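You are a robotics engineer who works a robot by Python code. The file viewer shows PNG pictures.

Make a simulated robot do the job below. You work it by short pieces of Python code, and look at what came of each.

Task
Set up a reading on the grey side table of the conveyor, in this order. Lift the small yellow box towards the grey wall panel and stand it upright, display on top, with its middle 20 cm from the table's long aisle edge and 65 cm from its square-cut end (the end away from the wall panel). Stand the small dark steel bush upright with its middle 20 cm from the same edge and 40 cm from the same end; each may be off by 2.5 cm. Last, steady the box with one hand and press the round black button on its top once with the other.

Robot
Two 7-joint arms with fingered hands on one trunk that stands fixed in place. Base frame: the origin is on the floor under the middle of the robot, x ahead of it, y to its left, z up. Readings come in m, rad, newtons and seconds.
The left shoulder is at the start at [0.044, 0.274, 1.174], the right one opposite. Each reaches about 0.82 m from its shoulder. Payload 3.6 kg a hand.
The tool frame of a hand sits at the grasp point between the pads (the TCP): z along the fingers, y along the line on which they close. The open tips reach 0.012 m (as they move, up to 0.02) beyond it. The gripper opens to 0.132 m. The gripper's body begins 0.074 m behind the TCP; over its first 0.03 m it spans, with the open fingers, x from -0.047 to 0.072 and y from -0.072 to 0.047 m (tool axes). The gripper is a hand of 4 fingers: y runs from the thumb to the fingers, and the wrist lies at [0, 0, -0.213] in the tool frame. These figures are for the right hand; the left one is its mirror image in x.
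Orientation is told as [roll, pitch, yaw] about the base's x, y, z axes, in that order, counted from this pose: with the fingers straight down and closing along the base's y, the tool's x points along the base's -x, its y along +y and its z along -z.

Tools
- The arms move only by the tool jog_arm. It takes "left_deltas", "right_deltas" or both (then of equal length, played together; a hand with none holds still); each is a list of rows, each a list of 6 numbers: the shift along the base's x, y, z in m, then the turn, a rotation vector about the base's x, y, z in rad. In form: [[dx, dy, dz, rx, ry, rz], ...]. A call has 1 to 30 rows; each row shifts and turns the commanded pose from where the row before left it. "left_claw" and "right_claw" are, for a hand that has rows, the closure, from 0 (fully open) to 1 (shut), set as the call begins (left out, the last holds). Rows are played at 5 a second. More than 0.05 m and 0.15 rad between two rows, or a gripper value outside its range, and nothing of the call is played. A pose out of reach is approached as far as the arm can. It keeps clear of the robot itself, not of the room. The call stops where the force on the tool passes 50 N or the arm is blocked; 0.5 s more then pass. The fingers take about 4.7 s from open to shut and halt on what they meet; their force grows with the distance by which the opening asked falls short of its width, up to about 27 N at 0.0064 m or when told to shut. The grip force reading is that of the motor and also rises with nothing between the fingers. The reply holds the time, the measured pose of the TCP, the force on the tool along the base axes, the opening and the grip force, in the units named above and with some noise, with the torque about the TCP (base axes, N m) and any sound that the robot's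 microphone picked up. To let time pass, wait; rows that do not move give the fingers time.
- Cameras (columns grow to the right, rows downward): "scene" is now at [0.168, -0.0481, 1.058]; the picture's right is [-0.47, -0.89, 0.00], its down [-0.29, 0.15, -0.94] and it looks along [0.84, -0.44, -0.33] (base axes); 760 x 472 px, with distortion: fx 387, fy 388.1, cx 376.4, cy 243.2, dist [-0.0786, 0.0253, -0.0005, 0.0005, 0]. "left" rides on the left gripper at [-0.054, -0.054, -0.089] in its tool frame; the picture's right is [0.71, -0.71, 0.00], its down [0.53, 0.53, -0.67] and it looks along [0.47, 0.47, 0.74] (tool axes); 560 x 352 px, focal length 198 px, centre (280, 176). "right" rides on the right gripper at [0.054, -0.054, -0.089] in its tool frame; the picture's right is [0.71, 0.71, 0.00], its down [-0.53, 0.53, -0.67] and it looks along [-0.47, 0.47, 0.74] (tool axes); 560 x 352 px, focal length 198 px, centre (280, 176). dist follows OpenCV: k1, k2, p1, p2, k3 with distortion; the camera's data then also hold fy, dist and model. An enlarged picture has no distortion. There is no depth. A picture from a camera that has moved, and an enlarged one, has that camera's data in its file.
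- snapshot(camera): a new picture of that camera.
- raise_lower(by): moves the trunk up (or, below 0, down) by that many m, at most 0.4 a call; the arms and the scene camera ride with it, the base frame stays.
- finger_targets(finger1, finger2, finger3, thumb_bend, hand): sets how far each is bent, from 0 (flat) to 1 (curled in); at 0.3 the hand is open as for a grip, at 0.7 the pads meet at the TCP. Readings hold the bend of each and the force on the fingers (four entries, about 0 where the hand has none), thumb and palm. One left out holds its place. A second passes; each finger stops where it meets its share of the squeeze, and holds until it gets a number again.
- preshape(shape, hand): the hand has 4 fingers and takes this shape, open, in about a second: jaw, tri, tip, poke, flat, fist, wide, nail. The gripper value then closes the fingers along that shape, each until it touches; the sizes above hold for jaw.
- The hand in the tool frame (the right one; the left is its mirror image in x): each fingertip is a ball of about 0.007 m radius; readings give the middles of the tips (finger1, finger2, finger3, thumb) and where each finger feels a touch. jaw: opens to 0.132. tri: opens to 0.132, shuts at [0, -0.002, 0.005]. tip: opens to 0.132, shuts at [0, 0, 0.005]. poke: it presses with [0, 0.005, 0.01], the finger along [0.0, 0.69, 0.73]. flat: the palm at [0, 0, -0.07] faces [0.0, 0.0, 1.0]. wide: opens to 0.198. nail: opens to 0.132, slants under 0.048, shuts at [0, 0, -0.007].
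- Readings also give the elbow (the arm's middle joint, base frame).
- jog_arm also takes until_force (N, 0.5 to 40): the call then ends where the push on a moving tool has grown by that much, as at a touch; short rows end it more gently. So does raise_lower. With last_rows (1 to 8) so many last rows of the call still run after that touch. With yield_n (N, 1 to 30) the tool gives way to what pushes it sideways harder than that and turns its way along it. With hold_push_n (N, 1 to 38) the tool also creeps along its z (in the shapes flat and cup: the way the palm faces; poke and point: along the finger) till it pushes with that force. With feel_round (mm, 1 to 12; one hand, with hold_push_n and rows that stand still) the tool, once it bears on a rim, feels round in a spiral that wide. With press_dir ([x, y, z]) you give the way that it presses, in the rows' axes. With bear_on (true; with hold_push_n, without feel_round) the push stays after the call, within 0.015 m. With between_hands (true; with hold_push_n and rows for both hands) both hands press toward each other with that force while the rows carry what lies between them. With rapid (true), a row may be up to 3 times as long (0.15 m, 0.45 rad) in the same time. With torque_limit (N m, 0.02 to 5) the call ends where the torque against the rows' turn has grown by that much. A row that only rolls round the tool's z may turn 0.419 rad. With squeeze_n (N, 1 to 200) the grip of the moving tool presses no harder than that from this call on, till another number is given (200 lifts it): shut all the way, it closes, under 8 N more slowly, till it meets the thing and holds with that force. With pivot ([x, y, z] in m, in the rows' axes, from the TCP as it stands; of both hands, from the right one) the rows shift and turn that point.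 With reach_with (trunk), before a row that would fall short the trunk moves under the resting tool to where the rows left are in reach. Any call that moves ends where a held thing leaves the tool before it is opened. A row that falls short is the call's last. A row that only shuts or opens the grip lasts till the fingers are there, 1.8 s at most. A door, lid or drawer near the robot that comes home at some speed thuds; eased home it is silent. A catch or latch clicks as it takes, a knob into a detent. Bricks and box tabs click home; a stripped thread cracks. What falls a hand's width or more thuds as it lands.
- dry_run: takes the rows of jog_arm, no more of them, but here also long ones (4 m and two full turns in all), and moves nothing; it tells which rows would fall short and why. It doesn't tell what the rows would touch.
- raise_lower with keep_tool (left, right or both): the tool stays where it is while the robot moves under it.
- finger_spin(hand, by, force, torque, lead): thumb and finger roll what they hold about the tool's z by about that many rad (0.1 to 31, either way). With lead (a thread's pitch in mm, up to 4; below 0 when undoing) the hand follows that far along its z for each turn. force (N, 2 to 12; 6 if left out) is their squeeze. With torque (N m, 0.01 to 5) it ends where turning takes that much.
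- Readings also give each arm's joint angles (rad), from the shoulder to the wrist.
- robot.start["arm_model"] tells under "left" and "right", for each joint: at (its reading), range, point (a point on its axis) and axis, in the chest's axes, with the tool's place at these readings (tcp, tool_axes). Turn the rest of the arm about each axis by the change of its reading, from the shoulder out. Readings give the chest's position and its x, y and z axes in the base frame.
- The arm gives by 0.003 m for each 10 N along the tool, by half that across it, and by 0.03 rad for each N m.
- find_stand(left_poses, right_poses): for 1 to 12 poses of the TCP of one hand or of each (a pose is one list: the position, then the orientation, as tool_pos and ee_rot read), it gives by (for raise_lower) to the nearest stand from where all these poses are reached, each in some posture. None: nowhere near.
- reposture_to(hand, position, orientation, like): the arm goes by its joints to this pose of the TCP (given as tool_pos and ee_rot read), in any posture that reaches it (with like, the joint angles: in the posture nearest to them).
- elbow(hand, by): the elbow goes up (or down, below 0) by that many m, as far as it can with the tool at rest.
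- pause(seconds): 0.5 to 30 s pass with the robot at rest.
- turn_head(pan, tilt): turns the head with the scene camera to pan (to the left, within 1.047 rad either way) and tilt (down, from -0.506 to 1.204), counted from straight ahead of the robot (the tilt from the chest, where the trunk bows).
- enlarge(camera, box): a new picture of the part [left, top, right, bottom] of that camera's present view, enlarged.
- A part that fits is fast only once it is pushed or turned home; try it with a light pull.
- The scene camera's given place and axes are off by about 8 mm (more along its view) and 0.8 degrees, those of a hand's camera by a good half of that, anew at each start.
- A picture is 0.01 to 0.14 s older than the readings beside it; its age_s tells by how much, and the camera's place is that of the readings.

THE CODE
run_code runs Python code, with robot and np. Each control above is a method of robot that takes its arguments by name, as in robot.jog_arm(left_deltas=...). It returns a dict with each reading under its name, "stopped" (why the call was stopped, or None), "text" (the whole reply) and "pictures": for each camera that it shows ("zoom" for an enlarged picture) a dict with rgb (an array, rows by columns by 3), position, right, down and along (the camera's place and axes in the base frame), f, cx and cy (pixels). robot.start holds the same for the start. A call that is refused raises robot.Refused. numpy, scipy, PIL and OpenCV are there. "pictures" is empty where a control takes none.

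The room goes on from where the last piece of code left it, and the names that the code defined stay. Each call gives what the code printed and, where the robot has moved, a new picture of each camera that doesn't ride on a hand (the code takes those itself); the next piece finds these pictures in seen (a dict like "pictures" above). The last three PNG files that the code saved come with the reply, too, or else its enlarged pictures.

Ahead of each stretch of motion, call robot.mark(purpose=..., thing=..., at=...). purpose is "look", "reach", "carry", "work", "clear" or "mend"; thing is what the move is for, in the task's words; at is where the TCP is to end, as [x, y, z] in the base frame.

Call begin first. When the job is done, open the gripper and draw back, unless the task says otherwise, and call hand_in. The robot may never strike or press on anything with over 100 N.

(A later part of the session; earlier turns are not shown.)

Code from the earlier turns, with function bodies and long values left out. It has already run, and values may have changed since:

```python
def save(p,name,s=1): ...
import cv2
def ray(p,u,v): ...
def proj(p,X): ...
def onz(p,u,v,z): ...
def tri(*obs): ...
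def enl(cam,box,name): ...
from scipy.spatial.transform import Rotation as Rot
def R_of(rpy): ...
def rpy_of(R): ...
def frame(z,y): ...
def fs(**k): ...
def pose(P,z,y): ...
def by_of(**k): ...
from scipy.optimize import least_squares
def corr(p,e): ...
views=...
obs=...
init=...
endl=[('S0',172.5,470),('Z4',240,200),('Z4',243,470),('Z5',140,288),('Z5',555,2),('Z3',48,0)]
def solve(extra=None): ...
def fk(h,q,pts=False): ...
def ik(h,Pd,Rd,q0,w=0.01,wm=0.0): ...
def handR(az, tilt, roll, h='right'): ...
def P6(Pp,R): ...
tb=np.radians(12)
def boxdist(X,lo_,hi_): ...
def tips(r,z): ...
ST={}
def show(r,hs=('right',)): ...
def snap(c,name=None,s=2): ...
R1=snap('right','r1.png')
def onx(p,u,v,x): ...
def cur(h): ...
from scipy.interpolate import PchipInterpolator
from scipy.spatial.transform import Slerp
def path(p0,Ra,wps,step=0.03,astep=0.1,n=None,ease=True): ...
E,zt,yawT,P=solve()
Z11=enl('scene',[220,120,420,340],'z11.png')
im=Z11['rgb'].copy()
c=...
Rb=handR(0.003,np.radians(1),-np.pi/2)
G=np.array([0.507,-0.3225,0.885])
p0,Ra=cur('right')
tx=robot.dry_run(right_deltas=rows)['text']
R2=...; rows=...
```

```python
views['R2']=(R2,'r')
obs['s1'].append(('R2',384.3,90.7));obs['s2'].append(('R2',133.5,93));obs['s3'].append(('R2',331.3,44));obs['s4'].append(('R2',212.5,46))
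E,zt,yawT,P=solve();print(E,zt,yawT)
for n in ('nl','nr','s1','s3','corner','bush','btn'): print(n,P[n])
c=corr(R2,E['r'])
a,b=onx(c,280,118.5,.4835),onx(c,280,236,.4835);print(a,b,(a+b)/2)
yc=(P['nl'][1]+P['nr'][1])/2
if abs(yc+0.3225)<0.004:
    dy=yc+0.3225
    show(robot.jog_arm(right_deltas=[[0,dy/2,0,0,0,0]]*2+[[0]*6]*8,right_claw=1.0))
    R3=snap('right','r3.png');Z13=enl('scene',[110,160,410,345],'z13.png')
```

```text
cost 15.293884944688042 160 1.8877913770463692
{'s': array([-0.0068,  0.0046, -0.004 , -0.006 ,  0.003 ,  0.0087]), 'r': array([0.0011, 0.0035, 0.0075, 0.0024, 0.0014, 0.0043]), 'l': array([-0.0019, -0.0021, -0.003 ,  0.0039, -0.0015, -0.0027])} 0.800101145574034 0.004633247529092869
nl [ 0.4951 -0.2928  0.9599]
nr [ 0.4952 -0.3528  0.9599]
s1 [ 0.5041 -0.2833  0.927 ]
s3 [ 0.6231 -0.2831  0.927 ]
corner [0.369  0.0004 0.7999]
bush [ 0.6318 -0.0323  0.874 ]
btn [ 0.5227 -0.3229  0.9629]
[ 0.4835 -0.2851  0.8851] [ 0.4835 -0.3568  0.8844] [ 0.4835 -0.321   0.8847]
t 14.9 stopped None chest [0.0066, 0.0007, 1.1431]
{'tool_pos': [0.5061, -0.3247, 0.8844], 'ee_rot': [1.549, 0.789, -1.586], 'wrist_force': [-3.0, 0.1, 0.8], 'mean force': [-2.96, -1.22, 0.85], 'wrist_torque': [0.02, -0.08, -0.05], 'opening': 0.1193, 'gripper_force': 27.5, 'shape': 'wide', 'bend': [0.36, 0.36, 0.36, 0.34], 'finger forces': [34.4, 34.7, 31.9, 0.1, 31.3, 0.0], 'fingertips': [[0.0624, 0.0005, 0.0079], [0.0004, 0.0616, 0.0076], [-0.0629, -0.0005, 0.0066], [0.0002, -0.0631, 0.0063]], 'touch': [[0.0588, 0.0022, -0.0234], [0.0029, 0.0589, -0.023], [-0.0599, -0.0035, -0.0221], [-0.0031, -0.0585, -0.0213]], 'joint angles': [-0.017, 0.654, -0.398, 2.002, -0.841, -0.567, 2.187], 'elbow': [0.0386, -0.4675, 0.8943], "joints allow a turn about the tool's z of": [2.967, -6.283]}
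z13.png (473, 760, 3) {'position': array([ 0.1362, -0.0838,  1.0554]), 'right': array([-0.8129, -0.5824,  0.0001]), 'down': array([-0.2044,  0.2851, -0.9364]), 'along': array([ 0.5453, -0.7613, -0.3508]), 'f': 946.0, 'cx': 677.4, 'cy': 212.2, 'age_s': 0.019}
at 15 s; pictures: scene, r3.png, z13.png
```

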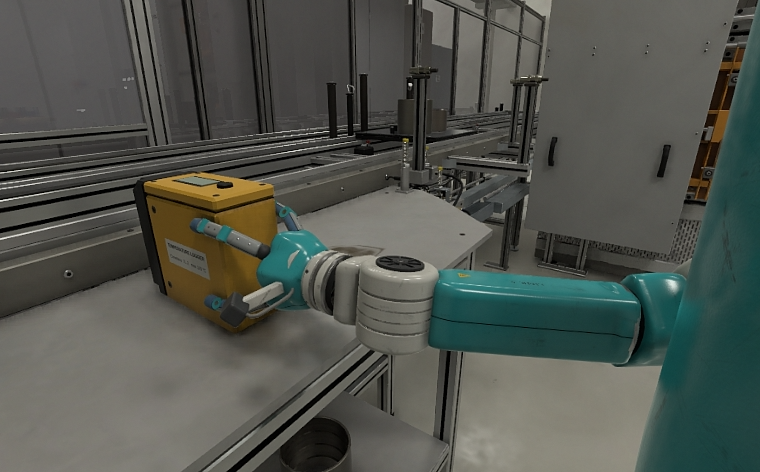

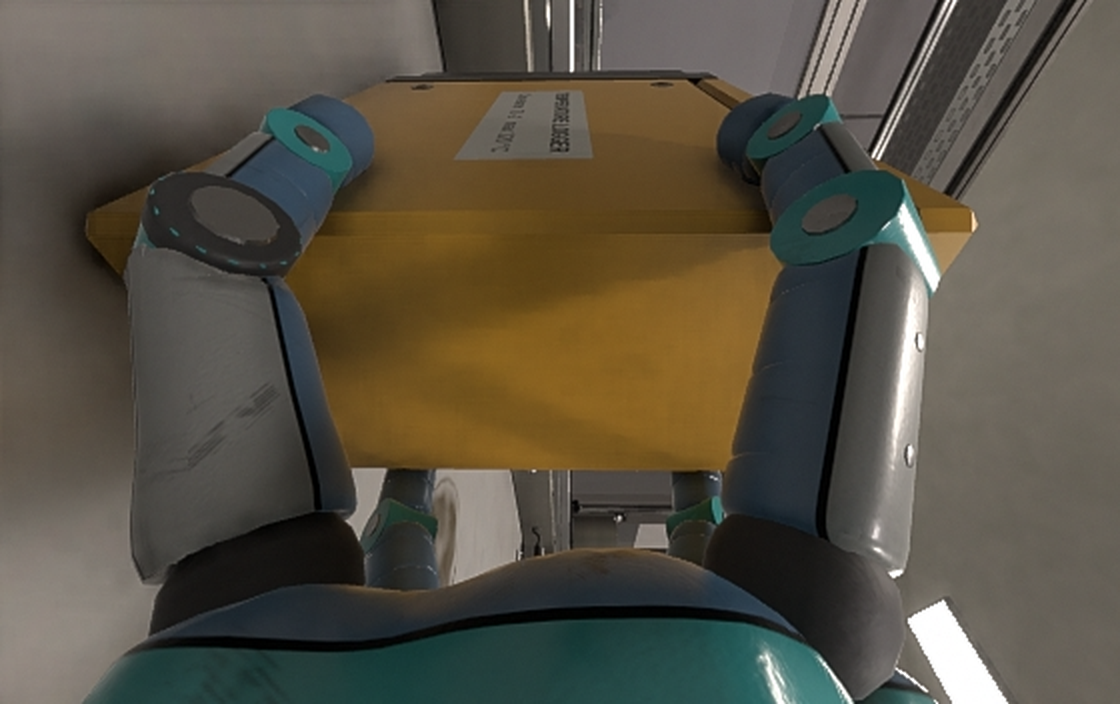

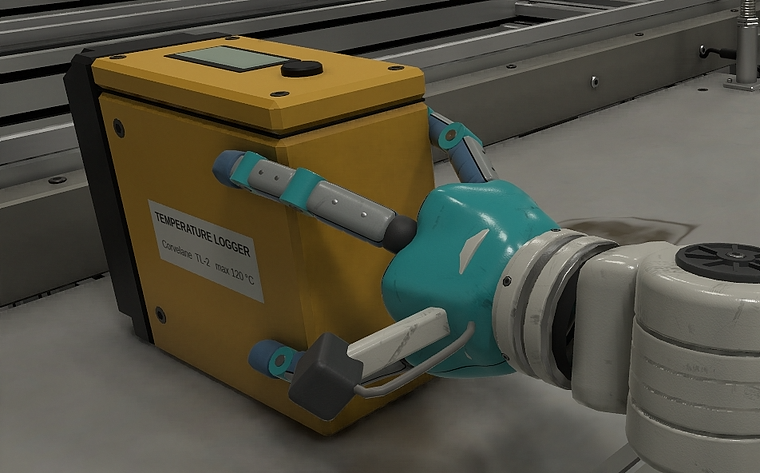

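```python
Gb,RGb=cur('right')
robot.mark(purpose='carry',thing='small yellow box',at=[0.501,-0.651,0.884])
show(robot.jog_arm(right_deltas=[[0,0,d,0,0,0] for d in (0.003,0.005,0.008,0.011,0.012,0.011,0.007)]))
R4=snap('right','r4.png');Z14=enl('scene',[110,110,410,345],'z14.png')
```

```text
t 16.9 stopped None chest [0.009, -0.0004, 1.1435]
{'tool_pos': [0.5067, -0.3233, 0.9379], 'ee_rot': [1.513, 0.789, -1.607], 'wrist_force': [-0.1, 0.3, -14.2], 'wrist_torque': [-0.05, 1.31, 0.02], 'opening': 0.1186, 'gripper_force': 26.2, 'shape': 'wide', 'bend': [0.37, 0.37, 0.36, 0.35], 'finger forces': [40.0, 38.6, 30.4, 0.0, 28.1, 0.0], 'fingertips': [[0.0604, -0.0009, 0.0087], [-0.0001, 0.0603, 0.0074], [-0.0622, -0.0001, 0.0066], [-0.0001, -0.0632, 0.0061]], 'touch': [[0.0593, 0.002, 0.0086], [0.0017, 0.0589, 0.0072], [-0.0601, -0.0028, -0.0201], [-0.0035, -0.0593, -0.0192]], 'joint angles': [0.059, 0.812, -0.421, 2.171, -0.581, -0.747, 2.072], 'elbow': [0.0654, -0.5001, 0.9255], "joints allow a turn about the tool's z of": [2.793, -6.283]}
z14.png (473, 760, 3) {'position': array([ 0.138 , -0.0843,  1.0551]), 'right': array([-0.8129, -0.5824,  0.0014]), 'down': array([-0.2062,  0.2856, -0.9359]), 'along': array([ 0.5447, -0.7611, -0.3523]), 'f': 749.5, 'cx': 616.0, 'cy': 267.8, 'age_s': 0.044}
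at 17 s; pictures: scene, r4.png, z14.png
```

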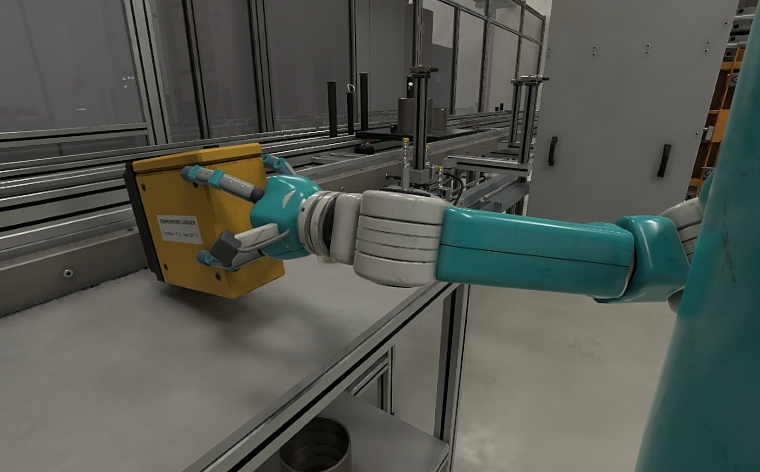

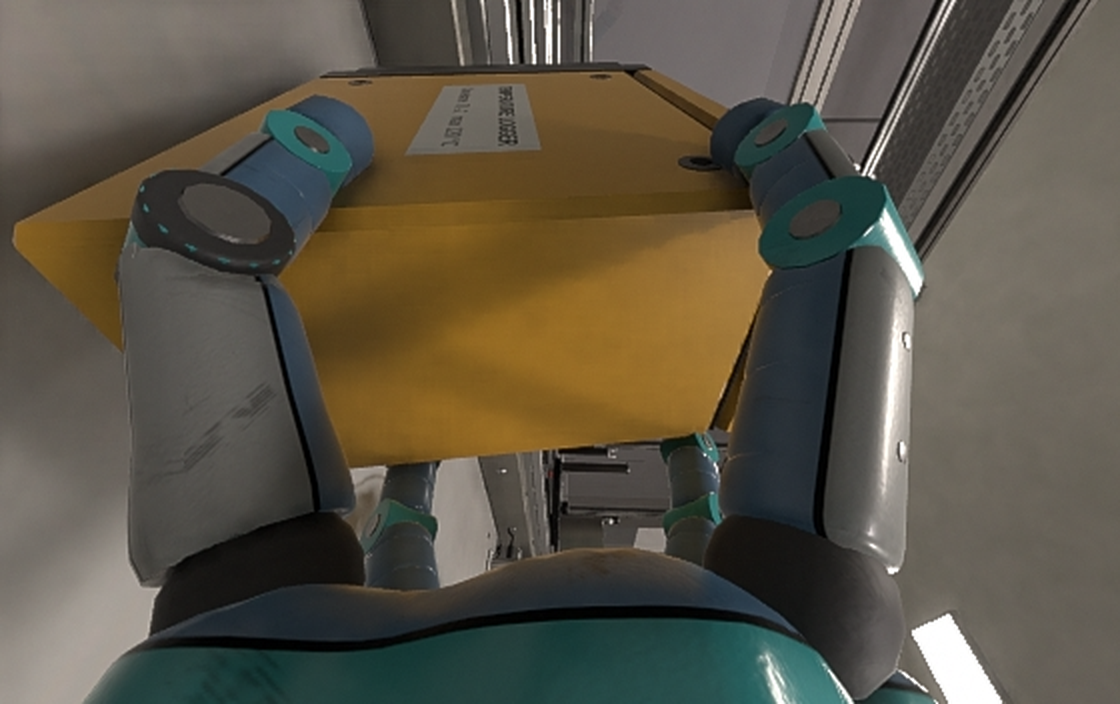

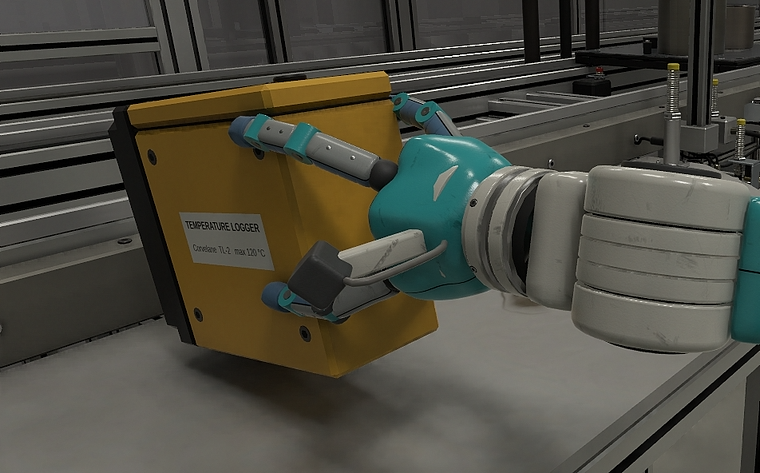

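```python
R5=snap('right','r5.png');Z15=enl('scene',[110,110,410,345],'z15.png')
# box model: origin at the middle of its bottom
O=np.array([0.4848+0.095,-0.3228,0.8015])
BM={'s1':[0.503,-0.2825,0.928],'s2':[0.503,-0.2825,0.826],'s3':[0.6215,-0.2825,0.928],'s4':[0.6215,-0.2825,0.826],'nl':[.4948,-.2928,.9603],'nr':[.4948,-.3528,.9603],'fl':[.629,-.2928,.9603],'fr':[.629,-.3528,.9603],'btn':[.5225,-.3228,.9635]}
BM={k:np.array(v)-O for k,v in BM.items()}
def boxpose(ob,x0):
    def f(x):
        R=Rot.from_rotvec(x[3:]).as_matrix()
        return np.concatenate([(proj(corr(p,E[c]),x[:3]+R@BM[n])-[u,v])/max(1,p['f']*.0018) for p,c,n,u,v in ob])
    s=least_squares(f,np.r_[x0,0,0,0]);R=Rot.from_rotvec(s.x[3:]).as_matrix()
    print('box',s.x[:3],'rot deg',np.degrees(s.x[3:]),'res',np.abs(s.fun).max().round(2),'bottom near/far z',[(s.x[:3]+R@[a,0,0])[2].round(4) for a in(-.095,.078)])
    return s.x[:3],R
boxpose([(Z14,'s','s3',152,157),(Z14,'s','s4',198.5,315),(Z14,'s','s2',305,333),(Z14,'s','s1',259,152),(R4,'r','s1',349,81.5),(R4,'r','s3',300,38.3),(R4,'r','s4',179.5,41.5)],O)
print(np.abs(Z15['rgb'].astype(int)-Z14['rgb']).mean())
def shift(a,b,box):
    l,t,r,bt=box;g=lambda p:cv2.cvtColor(p['rgb'],cv2.COLOR_RGB2GRAY)[t:bt,l:r].astype(np.float32)
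    return cv2.phaseCorrelate(g(a),g(b))
print(shift(Z14,Z15,(170,200,290,280)),shift(R4,R5,(195,35,280,85)))
```

```text
z15.png (473, 760, 3) {'position': array([ 0.138 , -0.0843,  1.0551]), 'right': array([-0.8129, -0.5824,  0.0014]), 'down': array([-0.2062,  0.2856, -0.9359]), 'along': array([ 0.5447, -0.7611, -0.3523]), 'f': 749.5, 'cx': 616.0, 'cy': 267.8, 'age_s': 0.044}
box [ 0.5739 -0.3222  0.8336] rot deg [0.1492 8.4791 1.0944] res 1.07 bottom near/far z [np.float64(0.8476), np.float64(0.8221)]
0.7871675753866696
((0.01958154790781208, -0.008289382205703077), 0.9911316267649333) ((0.007222729128798733, -0.008995562177162242), 0.9884718876944648)
at 17 s; pictures: r5.png, z15.png
```

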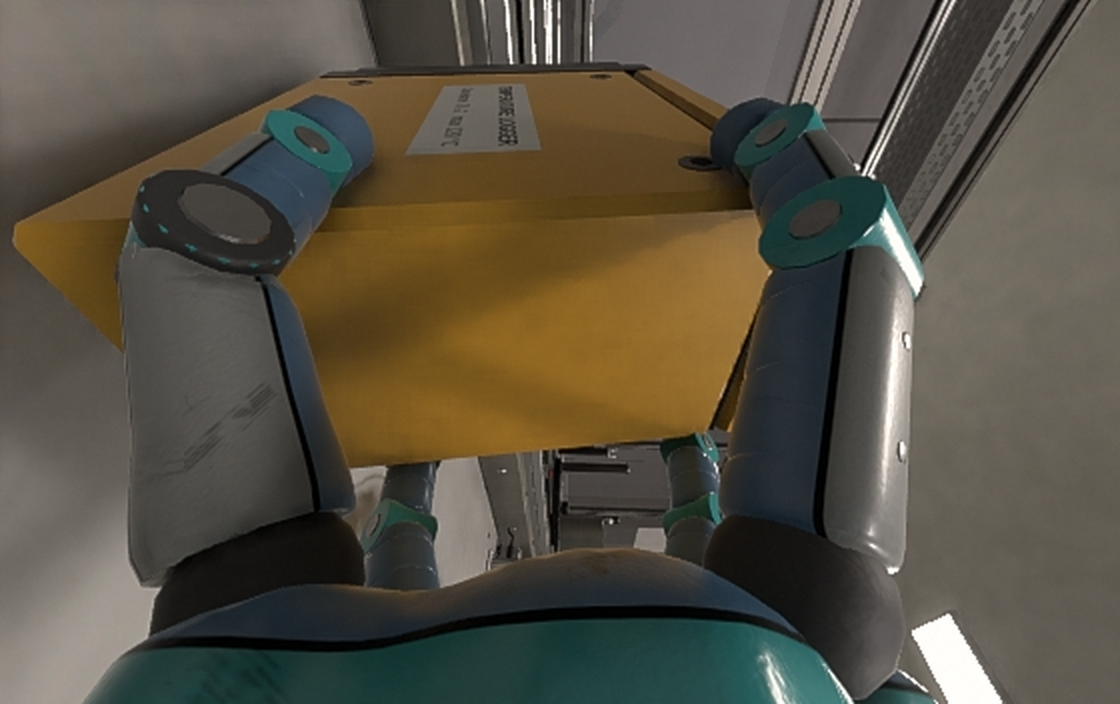

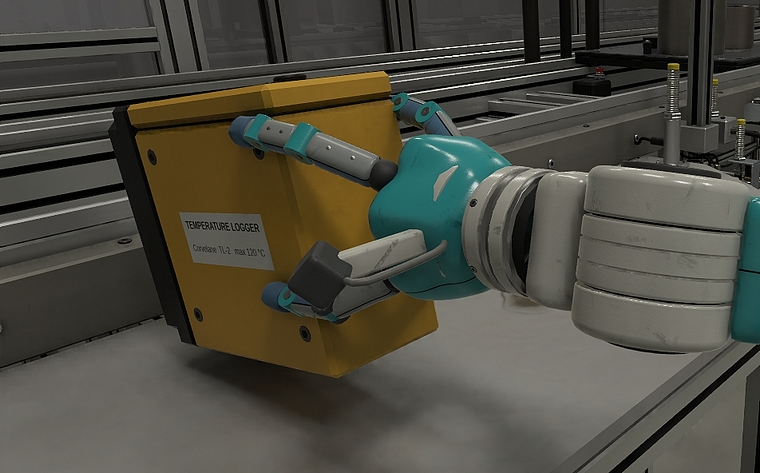

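```python
p0,Ra=cur('right');bp=np.array([0.5739,-0.3222,0.8336])
dR=Rot.from_euler('yz',[-7.2,-0.8],degrees=True).as_matrix()
BT=np.array([0.572,-0.649,0.8015])
Pt=BT-dR@(bp-p0);print(Pt)
rows=path(p0,Ra,[([Pt[0],-0.48,Pt[2]+0.04],Rot.from_euler('yz',[-6,-0.5],degrees=True).as_matrix()@Ra),(Pt+[0,0,0.018],dR@Ra)],step=0.018)
tx=robot.dry_run(right_deltas=rows+[[0,0,-0.025,0,0,0]])['text'];print(len(rows),tx)
if tx.startswith('every'):
    show(robot.jog_arm(right_deltas=rows))
    R6=snap('right','r6.png');Z16=enl('scene',[310,140,480,280],'z16.png')
```

```text
[ 0.4923 -0.649   0.8966]
22 every row is in reach
right fingertips at the last pose, as now bent (base frame): [[0.496, -0.606, 0.936], [0.495, -0.692, 0.935], [0.504, -0.692, 0.849], [0.504, -0.604, 0.849]]
t 22.8 stopped None chest [0.009, -0.0019, 1.144]
{'tool_pos': [0.4925, -0.6483, 0.917], 'ee_rot': [1.728, 0.785, -1.472], 'wrist_force': [-0.1, 0.0, -14.1], 'wrist_torque': [-0.02, 1.37, -0.02], 'opening': 0.1191, 'gripper_force': 27.1, 'shape': 'wide', 'bend': [0.37, 0.37, 0.36, 0.35], 'finger forces': [39.9, 39.2, 32.6, 0.0, 31.1, 0.1], 'fingertips': [[0.0604, -0.0009, 0.0087], [-0.0001, 0.0603, 0.0074], [-0.0622, -0.0001, 0.0066], [0.0002, -0.0629, 0.0065]], 'touch': [[0.0588, 0.0028, 0.0077], [0.0022, 0.0596, 0.0077], [-0.0604, -0.0038, -0.0202], [-0.0033, -0.059, -0.02]], 'joint angles': [-0.044, 0.703, 0.426, 1.337, -0.698, 0.483, 2.185], 'elbow': [0.0345, -0.4954, 0.9146], "joints allow a turn about the tool's z of": [1.92, -5.411]}
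z16.png (473, 760, 3) {'position': array([ 0.138 , -0.0848,  1.0544]), 'right': array([-0.8129, -0.5824,  0.001 ]), 'down': array([-0.2062,  0.2862, -0.9357]), 'along': array([ 0.5447, -0.7609, -0.3527]), 'f': 1298.5, 'cx': 316.5, 'cy': 348.7, 'age_s': 0.045}
at 23 s; pictures: scene, r6.png, z16.png
```

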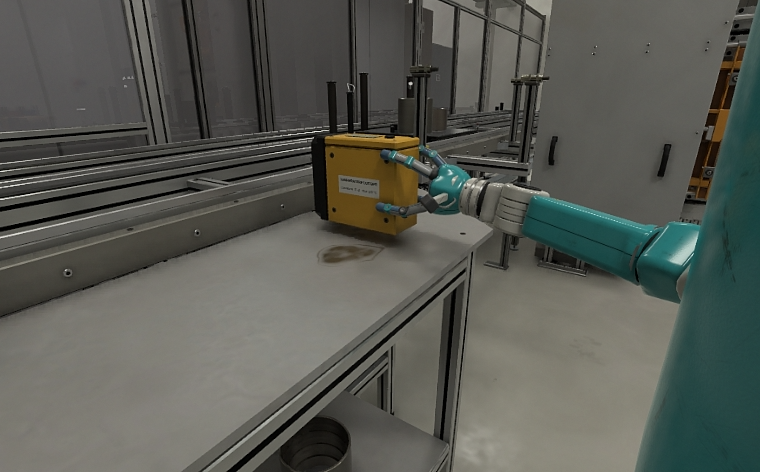

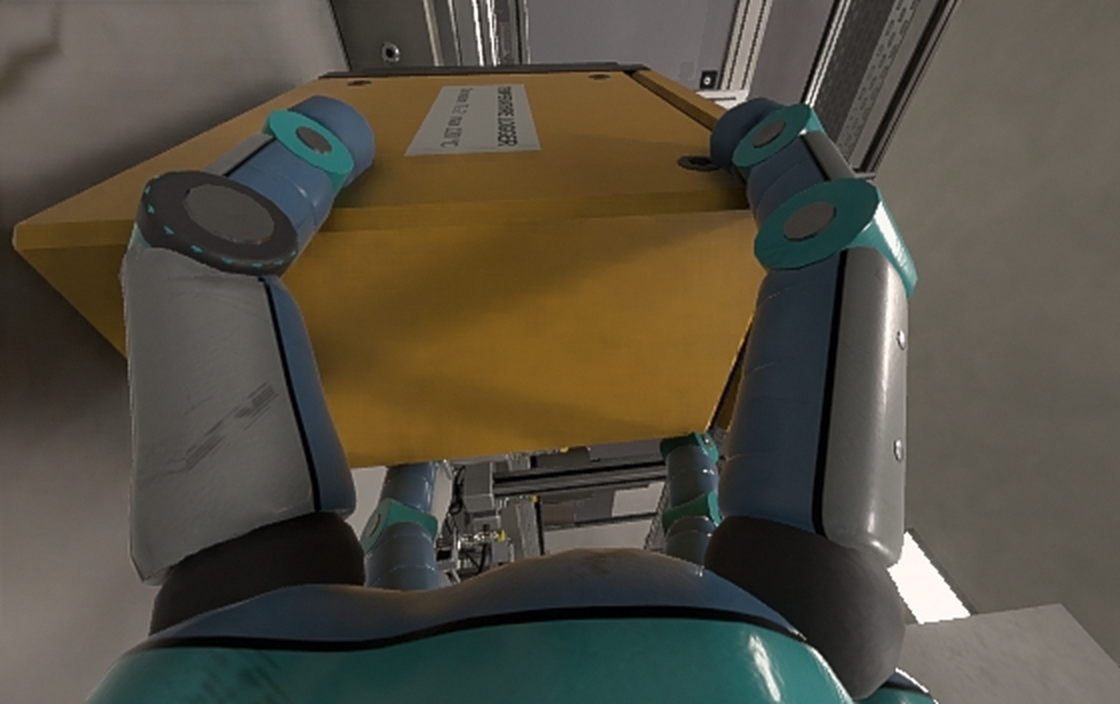

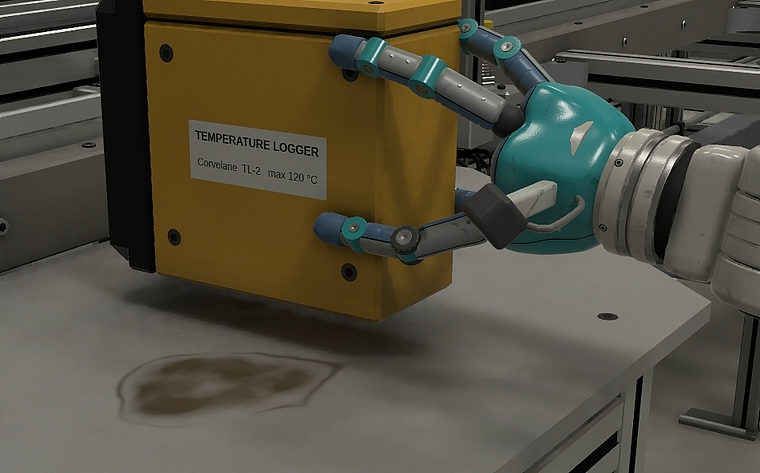

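```python
bp,bR=boxpose([(Z16,'s','s3',166.5,53),(Z16,'s','s4',174.5,237),(Z16,'s','s2',349,272),(Z16,'s','s1',350,72),(R6,'r','s1',348.5,81.7),(R6,'r','s3',299.5,38.5),(R6,'r','s4',179,41.7)],BT)
if np.abs(bp[:2]-BT[:2]).max()<0.008:
    show(robot.jog_arm(right_deltas=[[0,0,-d,0,0,0] for d in [0.004]*3+[0.003]*2+[0.0015]*10],until_force=11))
    R7=snap('right','r7.png');Z17=enl('scene',[310,140,480,280],'z17.png')
```

```text
box [ 0.5743 -0.6477  0.8229] rot deg [0.1616 0.105  0.1851] res 0.72 bottom near/far z [np.float64(0.8231), np.float64(0.8227)]
t 26.1 stopped stopped in row 14 (right hand): the force on the tool changed by as much as was asked; the commanded pose now lies on the row's line, as far along as the tool got chest [0.0073, -0.0003, 1.1435]
{'tool_pos': [0.4927, -0.6489, 0.894], 'ee_rot': [1.728, 0.778, -1.47], 'wrist_force': [-0.8, -0.2, -4.6], 'wrist_torque': [-0.19, 1.33, -0.01], 'opening': 0.119, 'gripper_force': 27.0, 'shape': 'wide', 'bend': [0.37, 0.37, 0.36, 0.35], 'finger forces': [38.2, 36.6, 35.1, 0.0, 32.4, 0.0], 'fingertips': [[0.0604, -0.0009, 0.0087], [-0.0001, 0.0603, 0.0074], [-0.0622, -0.0001, 0.0066], [0.0002, -0.0629, 0.0065]], 'touch': [[0.0594, 0.0019, 0.0083], [0.0028, 0.0589, 0.007], [-0.0603, -0.0032, -0.0204], [-0.0031, -0.0586, -0.0188]], 'joint angles': [-0.01, 0.66, 0.442, 1.253, -0.691, 0.55, 2.105], 'elbow': [0.0403, -0.486, 0.9056], "joints allow a turn about the tool's z of": [1.92, -5.411]}
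{'stopped in row 14 (right hand)': "the force on the tool changed by as much as was asked; the commanded pose now lies on the row's line, as far along as the tool got"}
z17.png (473, 760, 3) {'position': array([ 0.1371, -0.0841,  1.0546]), 'right': array([-0.8129, -0.5824,  0.0007]), 'down': array([-0.2053,  0.2855, -0.9362]), 'along': array([ 0.545 , -0.7611, -0.3516]), 'f': 1298.5, 'cx': 316.5, 'cy': 348.7, 'age_s': 0.032}
at 26 s; pictures: scene, r7.png, z17.png
```

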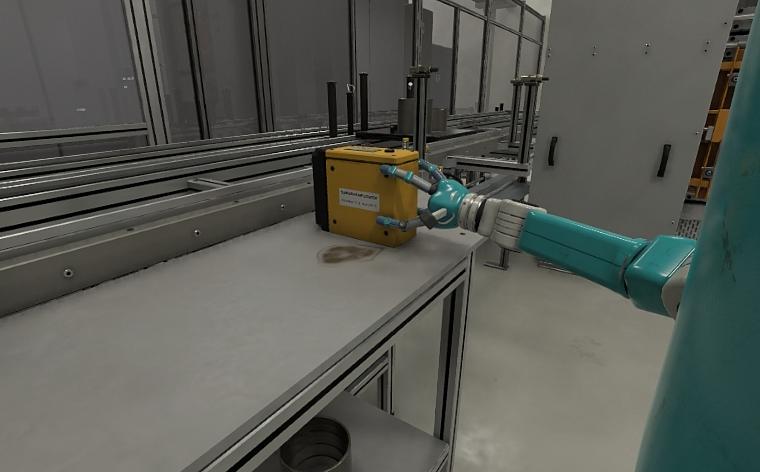

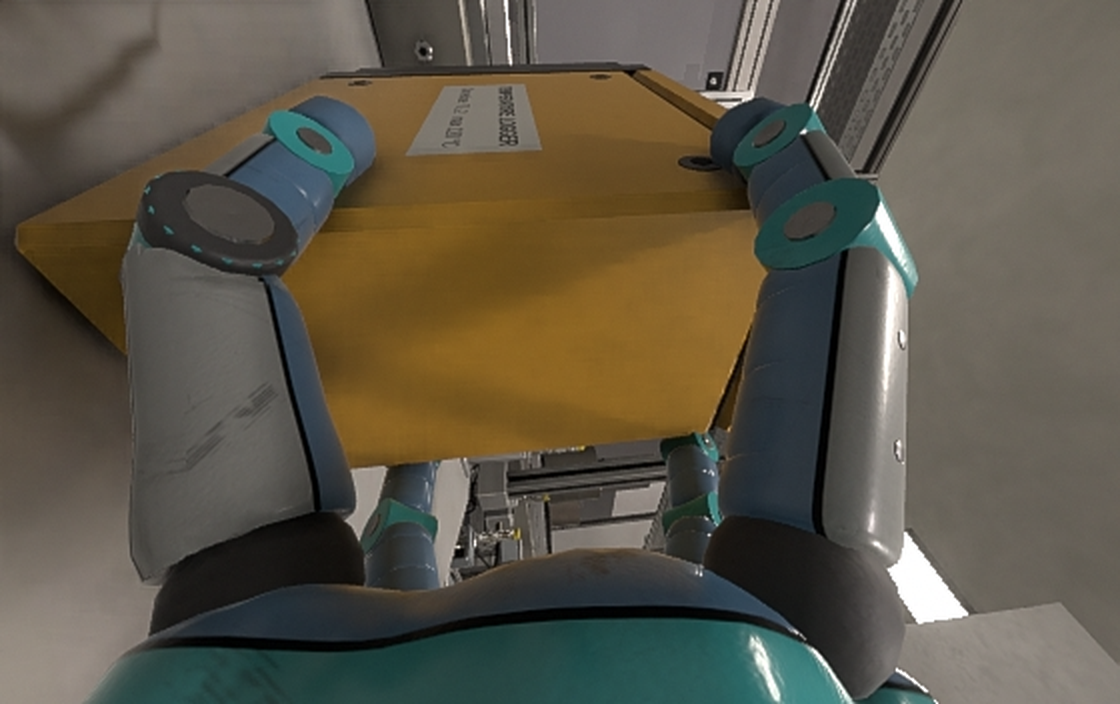

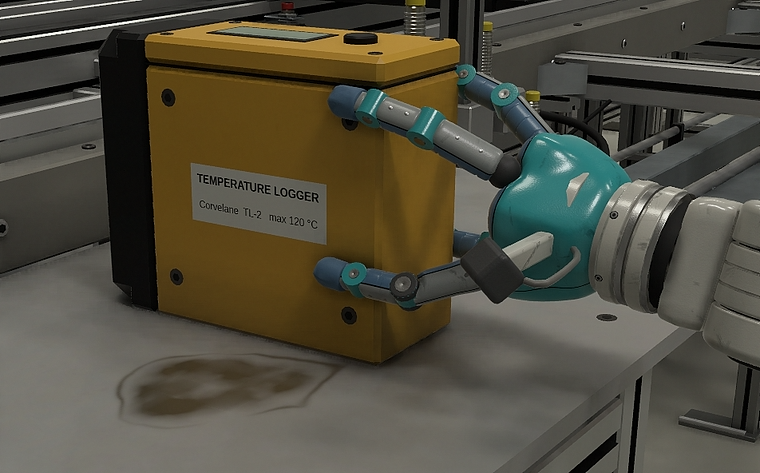

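```python
robot.mark(purpose='clear',thing='small yellow box',at=[0.43,-0.64,0.91])
show(robot.jog_arm(right_deltas=[[0]*6],right_claw=0.22),('right','left'))
Z18=enl('scene',[310,140,480,280],'z18.png');R8=snap('right','r8.png')
```

```text
t 28.9 stopped None chest [0.0068, 0.0001, 1.1436]
{'tool_pos': [0.4922, -0.6486, 0.8915], 'ee_rot': [1.723, 0.787, -1.475], 'wrist_force': [0.2, 0.3, -0.7], 'mean force': [-0.09, -0.05, -1.07], 'wrist_torque': [0.02, 0.0, 0.04], 'opening': 0.1537, 'gripper_force': 0.0, 'shape': 'wide', 'bend': [0.19, 0.19, 0.19, 0.07], 'finger forces': [0.0, 0.0, 0.1, 0.0, 0.0, 0.1], 'fingertips': [[0.0834, -0.0002, -0.0021], [0.0004, 0.0835, -0.0021], [-0.0836, -0.0002, -0.0021], [-0.0004, -0.0839, -0.0013]], 'joint angles': [-0.009, 0.663, 0.436, 1.243, -0.686, 0.55, 2.11], 'elbow': [0.043, -0.4837, 0.9055], "joints allow a turn about the tool's z of": [1.92, -5.411]}
{'tool_pos': [0.4187, -0.0065, 1.1938], 'ee_rot': [-0.001, 0.002, 0.0], 'wrist_force': [-0.4, 0.6, 0.1], 'mean force': [0.04, -0.01, -0.09], 'wrist_torque': [-0.03, 0.01, -0.03], 'opening': 0.1317, 'gripper_force': 0.0, 'shape': 'jaw', 'bend': [0.3, 0.3, 0.3, 0.3], 'finger forces': [0.0, 0.0, 0.0, 0.1, 0.1, 0.0], 'fingertips': [[-0.0726, 0.0, 0.0054], [0.0001, 0.0725, 0.0047], [0.0728, -0.0002, 0.005], [-0.0011, -0.0731, 0.0063]], 'joint angles': [2.126, 0.49, -1.306, 1.239, -1.049, 1.768, -0.304], 'elbow': [0.3102, 0.2552, 1.336]}
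z18.png (473, 760, 3) {'position': array([ 0.1366, -0.0837,  1.0548]), 'right': array([-0.8129, -0.5824,  0.0005]), 'down': array([-0.2048,  0.2851, -0.9364]), 'along': array([ 0.5452, -0.7613, -0.351 ]), 'f': 1298.5, 'cx': 316.5, 'cy': 348.7, 'age_s': 0.041}
at 29 s; pictures: scene, z18.png, r8.png
```

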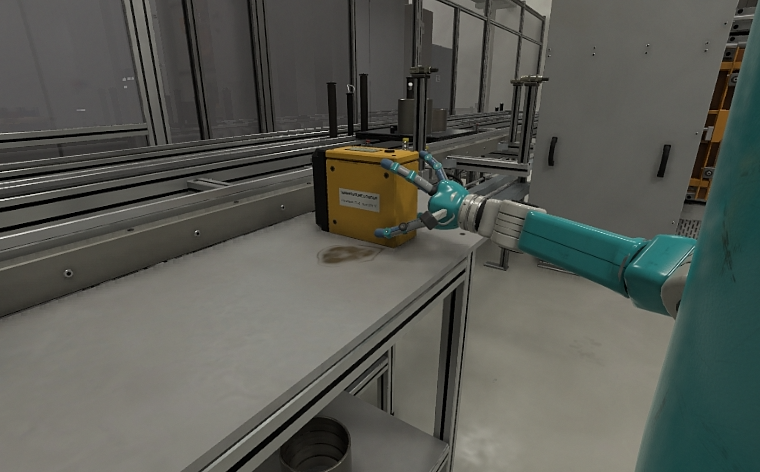

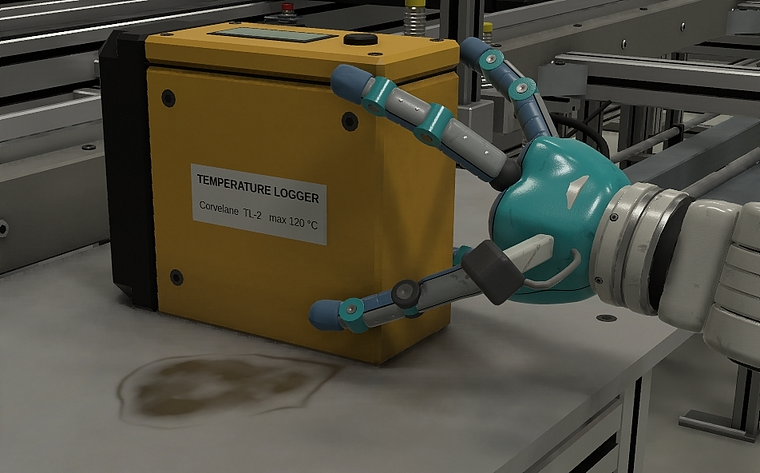

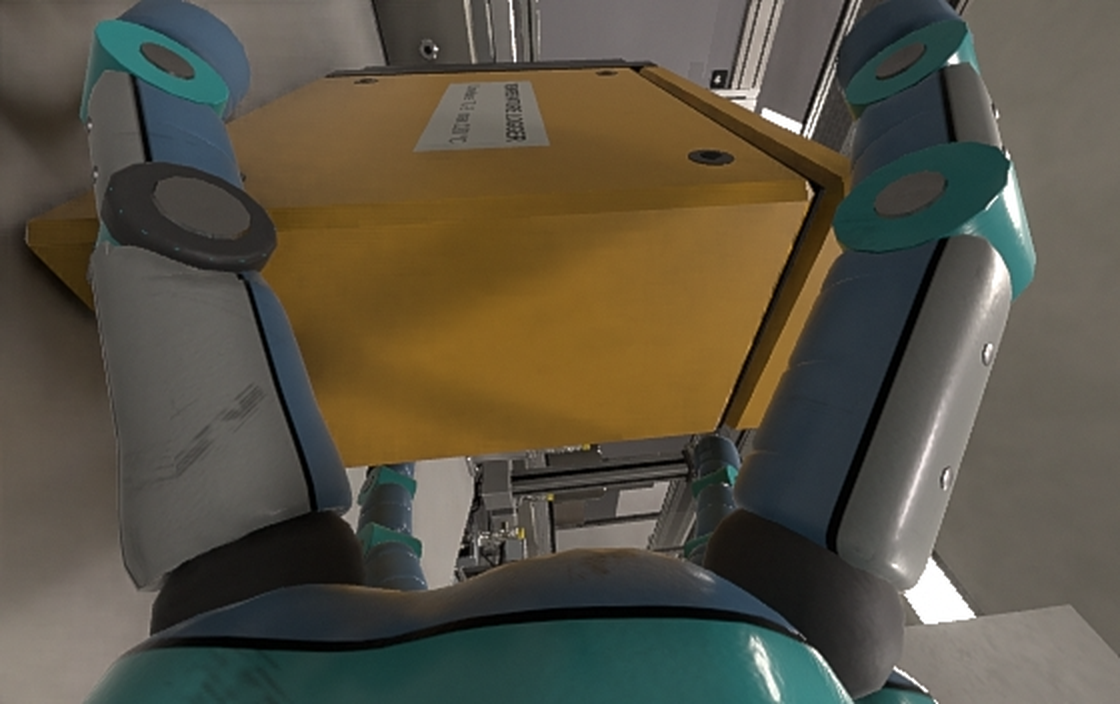

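```python
bp1,bR1=boxpose([(Z18,'s','s3',168.5,98),(Z18,'s','s4',177,277),(Z18,'s','s1',349.5,121),(R8,'r','s1',355.5,78.7),(R8,'r','s3',303,36.7),(R8,'r','s4',183.3,40.3)],BT)
BU=np.array([0.6305,-0.0325,0.875])
p0,Ra=cur('right');pl,Rl=cur('left')
for tl in (70,65,60,55):
    Ru=handR(0.39,np.radians(tl),-np.pi/2);Gu=BU+[0,0,-0.025]
    wp=[([0.445,-0.645,0.90],handR(0,0.05,-np.pi/2)),([0.45,-0.48,0.93],handR(0.1,0.45,-np.pi/2)),([0.53,-0.22,0.95],handR(0.3,0.9,-np.pi/2)),(Gu-Ru[:,2]*0.07,Ru),(Gu,Ru)]
    rows=path(p0,Ra,wp,n=26)
    lr=path(pl,Rl,[([0.38,0.2,1.17],Rl)],n=14)+[[0]*6]*12
    print(tl,robot.dry_run(right_deltas=rows,left_deltas=lr)['text'])
```

```text
box [ 0.5738 -0.6479  0.8008] rot deg [-0.1408 -0.0703  0.0204] res 0.57 bottom near/far z [np.float64(0.8007), np.float64(0.8009)]
70 every row is in reach
left fingertips at the last pose, as now bent (base frame): [[0.452, 0.201, 1.166], [0.379, 0.274, 1.166], [0.306, 0.201, 1.166], [0.379, 0.128, 1.166]]
right fingertips at the last pose, as now bent (base frame): [[0.659, 0.044, 0.872], [0.705, -0.066, 0.872], [0.601, -0.109, 0.831], [0.556, 0.001, 0.83]]
65 every row is in reach
left fingertips at the last pose, as now bent (base frame): [[0.452, 0.201, 1.166], [0.379, 0.274, 1.166], [0.306, 0.201, 1.166], [0.379, 0.128, 1.166]]
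right fingertips at the last pose, as now bent (base frame): [[0.657, 0.042, 0.877], [0.702, -0.068, 0.876], [0.603, -0.109, 0.826], [0.558, 0.001, 0.825]]
60 every row is in reach
left fingertips at the last pose, as now bent (base frame): [[0.452, 0.201, 1.166], [0.379, 0.274, 1.166], [0.306, 0.201, 1.166], [0.379, 0.128, 1.166]]
right fingertips at the last pose, as now bent (base frame): [[0.654, 0.042, 0.881], [0.7, -0.068, 0.881], [0.605, -0.107, 0.822], [0.56, 0.003, 0.821]]
55 every row is in reach
left fingertips at the last pose, as now bent (base frame): [[0.452, 0.201, 1.166], [0.379, 0.274, 1.166], [0.306, 0.201, 1.166], [0.379, 0.128, 1.166]]
right fingertips at the last pose, as now bent (base frame): [[0.652, 0.04, 0.886], [0.697, -0.069, 0.886], [0.607, -0.106, 0.817], [0.562, 0.004, 0.817]]
at 29 s; pictures: scene
```

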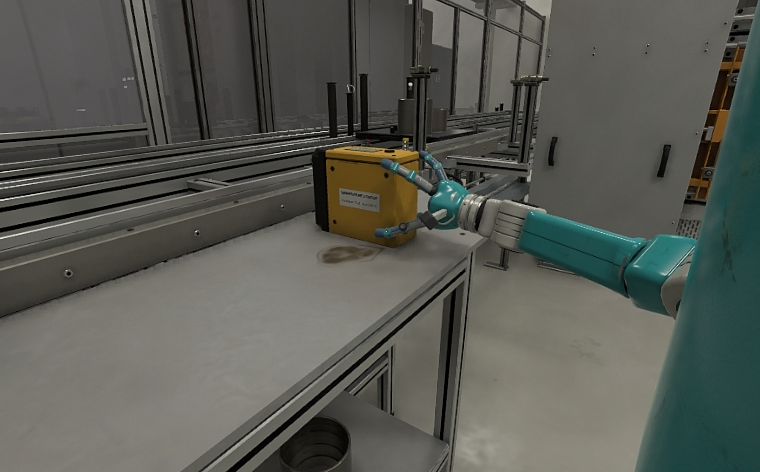

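```python
robot.mark(purpose='look',thing='small dark steel bush',at=p0.tolist())
robot.turn_head(pan=-0.55,tilt=0.38)
Ru=handR(0.39,np.radians(71),-np.pi/2);Gu=BU+[0,0,-0.025]
UT=np.array([0.570,-0.399,0.875]);Ru2=handR(-0.1,np.radians(71),-np.pi/2)
pre=Gu+[-0.012,-0.005,0.072]
wp=[([0.44,-0.645,0.90],handR(0,0.03,-np.pi/2)),([0.44,-0.50,0.925],handR(0.1,0.35,-np.pi/2)),([0.53,-0.22,0.95],handR(0.3,0.9,-np.pi/2)),(pre,Ru)]
rows=path(p0,Ra,wp,n=26)
lr=path(pl,Rl,[([0.39,0.15,1.18],Rl)],n=14)+[[0]*6]*12
def play(p,R,rows):
    out=[]
    for r_ in rows:
        p=p+r_[:3];R=Rot.from_rotvec(r_[3:]).as_matrix()@R;out.append((p,R))
    return out
lo_,hi_=bp1+[-.095,-.04,0],bp1+[.095,.04,.163]
print('box clear',[round(float(boxdist(p+tips(.0835,-.002)@R.T,lo_,hi_).min()),3) for p,R in play(p0,Ra,rows)][:14])
print('bush clear',[round(float(boxdist(p+tips(.07,.005)@R.T,BU-[.024,.024,.08],BU+[.024,.024,0]).min()),3) for p,R in play(p0,Ra,rows)][-8:])
print(max(np.linalg.norm(r_[:3]) for r_ in rows),max(np.linalg.norm(r_[3:]) for r_ in rows))
more=[np.r_[Gu-pre,0,0,0].tolist(),[0,0,.04,0,0,0],np.r_[UT-BU,0,0,-0.49].tolist(),[0,0,-.045,0,0,0]]
tx=robot.dry_run(right_deltas=rows+more,left_deltas=lr+[[0]*6]*4)['text'];print(tx)
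```

```text
box clear [0.019, 0.032, 0.043, 0.037, 0.032, 0.028, 0.025, 0.041, 0.07, 0.102, 0.132, 0.16, 0.189, 0.218]
bush clear [0.115, 0.097, 0.085, 0.079, 0.073, 0.068, 0.061, 0.052]
0.037473100258454226 0.0691115272053522
every row is in reach
left fingertips at the last pose, as now bent (base frame): [[0.462, 0.151, 1.176], [0.389, 0.224, 1.176], [0.316, 0.151, 1.176], [0.389, 0.078, 1.176]]
right fingertips at the last pose, as now bent (base frame): [[0.631, -0.345, 0.866], [0.62, -0.464, 0.866], [0.508, -0.453, 0.827], [0.52, -0.334, 0.826]]
at 30 s; pictures: scene
```

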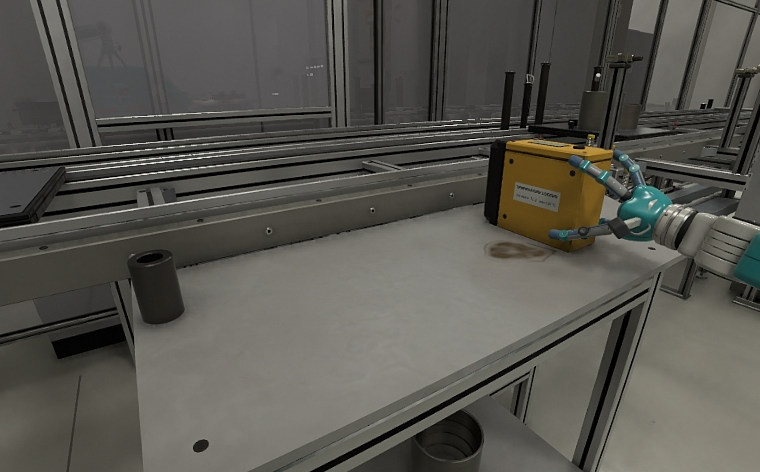

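```python
S2=seen['scene'];Z19=robot.enlarge(camera='scene',box=[100,235,220,335])['pictures']['zoom']
robot.mark(purpose='clear',thing='small yellow box',at=[0.44,-0.64,0.90])
r=robot.jog_arm(right_deltas=rows[:3]);print(r['stopped'],r['right_tool_pos'])
robot.mark(purpose='reach',thing='small dark steel bush',at=Gu.tolist())
show(robot.jog_arm(right_deltas=rows[3:],left_deltas=lr[:23],right_claw=0.45),('right','left'))
R9=snap('right','r9.png');Z20=enl('scene',[40,120,300,335],'z20.png');save(Z19,'z19.png')
```

```text
None [0.4416, -0.6463, 0.901]
t 36.9 stopped None chest [0.0078, 0.0008, 1.1436]
{'tool_pos': [0.6201, -0.0387, 0.9221], 'ee_rot': [0.241, 0.235, -1.936], 'wrist_force': [0.7, -0.8, 0.1], 'wrist_torque': [-0.03, 0.02, 0.03], 'opening': 0.108, 'gripper_force': 0.1, 'shape': 'wide', 'bend': [0.37, 0.37, 0.37, 0.38], 'finger forces': [0.0, 0.0, 0.0, 0.1, 0.0, 0.0], 'fingertips': [[0.0613, -0.0005, 0.0048], [-0.0002, 0.061, 0.006], [-0.0606, 0.0005, 0.0052], [-0.0002, -0.0606, 0.0052]], 'joint angles': [1.393, 0.332, -1.038, 1.03, 1.126, -1.367, 1.316], 'elbow': [0.3587, -0.2742, 1.1063], "joints allow a turn about the tool's z of": [1.745, -4.363]}
{'tool_pos': [0.3899, 0.1512, 1.1798], 'ee_rot': [-0.001, 0.002, 0.0], 'wrist_force': [-0.9, -0.6, 0.7], 'wrist_torque': [-0.01, 0.04, 0.01], 'opening': 0.1317, 'gripper_force': 0.0, 'shape': 'jaw', 'bend': [0.3, 0.3, 0.3, 0.3], 'finger forces': [0.0, 0.0, 0.1, 0.1, 0.0, 0.0], 'fingertips': [[-0.0726, 0.0, 0.0054], [0.0001, 0.0725, 0.0047], [0.0728, -0.0002, 0.005], [-0.0011, -0.0731, 0.0063]], 'joint angles': [1.986, 0.99, -1.244, 1.758, -1.025, 1.765, -0.298], 'elbow': [0.2828, 0.4088, 1.325], "joints allow a turn about the tool's z of": [2.793, -4.014]}
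z20.png (473, 760, 3) {'position': array([ 0.1645, -0.0537,  1.0525]), 'right': array([-0.5237, -0.8519,  0.0006]), 'down': array([-0.3168,  0.1941, -0.9284]), 'along': array([ 0.7908, -0.4864, -0.3715]), 'f': 808.6, 'cx': 831.1, 'cy': 270.4, 'age_s': 0.04}
at 37 s; pictures: scene, r9.png, z20.png, z19.png
```

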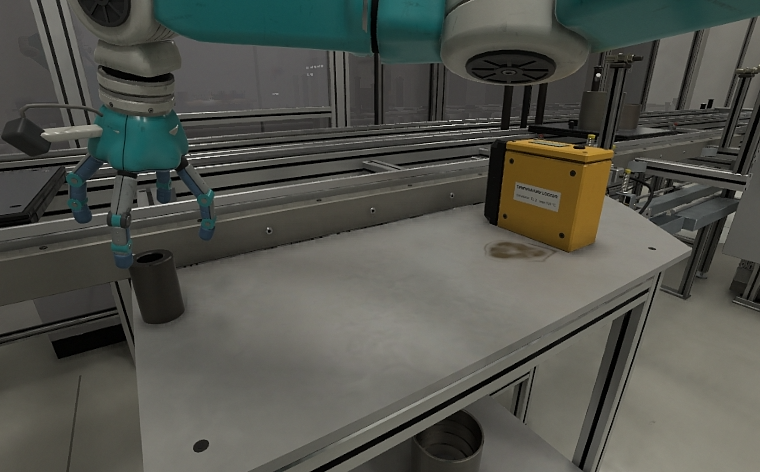

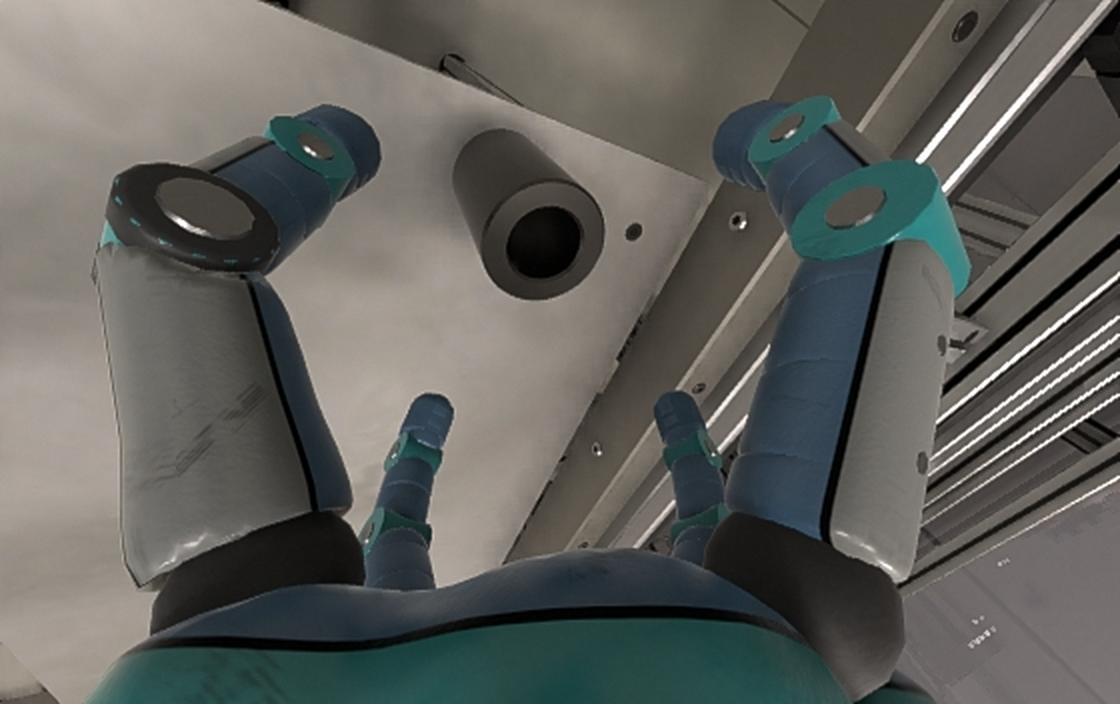

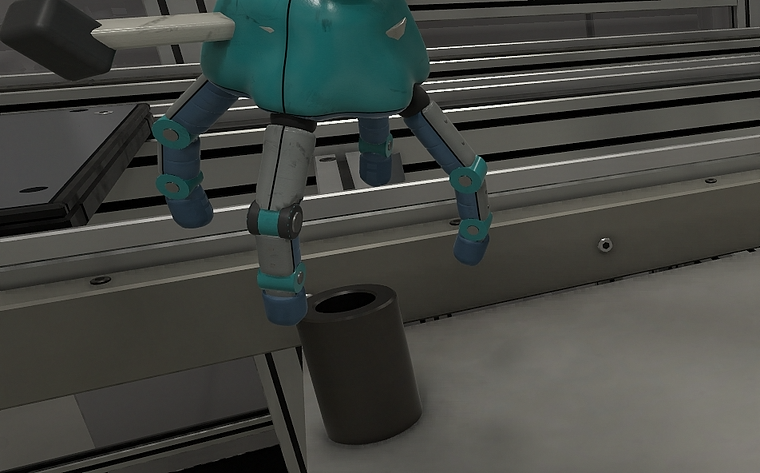

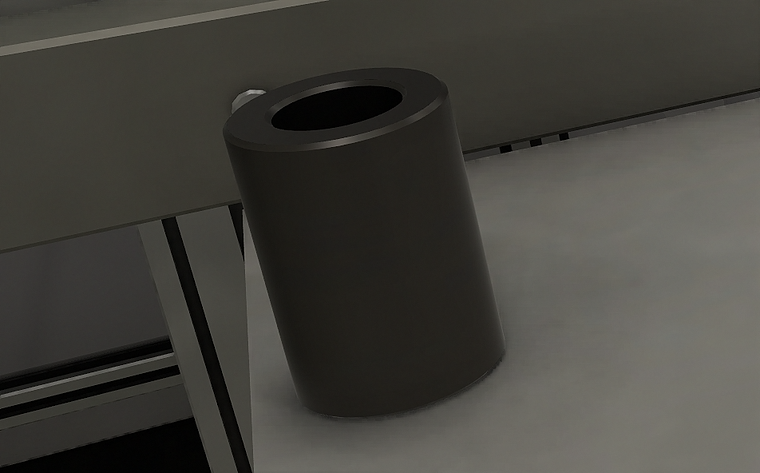

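```python
views['R9']=(R9,'r');views['Z20']=(Z20,'s');views['Z19']=(Z19,'s')
obs['bush']+=[('R9',272.3,120.7),('Z20',345,301.5),('Z19',337,107.5)];obs['ts3'].append(('R9',316.7,115.7))
endl+=[('R9',353,91),('R9',132,0.5)]
E,zt,yawT,P=solve();print(E,zt,yawT)
for n in ('nl','s1','corner','bush','btn'): print(n,P[n])
print(onz(corr(R9,E['r']),272.3,120.7,P['bush'][2]))
BU=P['bush'].copy();Gu=BU+[0,0,-0.027]-Ru[:,2]*0.007
p0,Ra=cur('right')
rows=path(p0,Ra,[(Gu,Ru)],step=0.016)
if np.linalg.norm(BU-[0.6305,-0.0325,0.875])<0.007:
    show(robot.jog_arm(right_deltas=rows,right_claw=0.56))
    R10=snap('right','r10.png');Z21=enl('scene',[40,160,300,350],'z21.png')
```

```text
cost 16.641697055205942 170 1.7961153227946625
{'s': array([-0.0063,  0.0045, -0.0041, -0.0062,  0.0025,  0.0086]), 'r': array([0.0012, 0.004 , 0.0069, 0.0037, 0.003 , 0.0045]), 'l': array([-0.001 , -0.0018, -0.0022,  0.0032, -0.0004, -0.002 ])} 0.8017824003974684 0.004761927360345774
nl [ 0.4943 -0.2926  0.9601]
s1 [ 0.5033 -0.2831  0.9272]
corner [ 0.3675 -0.0003  0.8016]
bush [ 0.6296 -0.0322  0.8749]
btn [ 0.5219 -0.3226  0.9631]
[ 0.6293 -0.0315  0.8749]
t 38.5 stopped None chest [0.0078, 0.0008, 1.1436]
{'tool_pos': [0.6282, -0.0314, 0.8538], 'ee_rot': [0.236, 0.234, -1.937], 'wrist_force': [-0.2, -0.9, 1.0], 'wrist_torque': [0.02, -0.02, 0.01], 'opening': 0.0857, 'gripper_force': 0.0, 'shape': 'wide', 'bend': [0.44, 0.44, 0.44, 0.44], 'finger forces': [0.0, 0.0, 0.0, 0.0, 0.0, 0.0], 'fingertips': [[0.049, -0.0001, 0.005], [-0.0003, 0.0499, 0.0071], [-0.049, -0.0005, 0.0052], [-0.0001, -0.0497, 0.0054]], 'joint angles': [1.325, 0.23, -1.066, 0.86, 1.072, -1.241, 1.25], 'elbow': [0.3486, -0.2505, 1.0773], "joints allow a turn about the tool's z of": [2.094, -4.189]}
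z21.png (473, 760, 3) {'position': array([ 0.1645, -0.0537,  1.0525]), 'right': array([-0.5237, -0.8519,  0.0006]), 'down': array([-0.3168,  0.1941, -0.9284]), 'along': array([ 0.7908, -0.4864, -0.3716]), 'f': 915.9, 'cx': 890.9, 'cy': 206.2, 'age_s': 0.047}
at 39 s; pictures: scene, r10.png, z21.png
```

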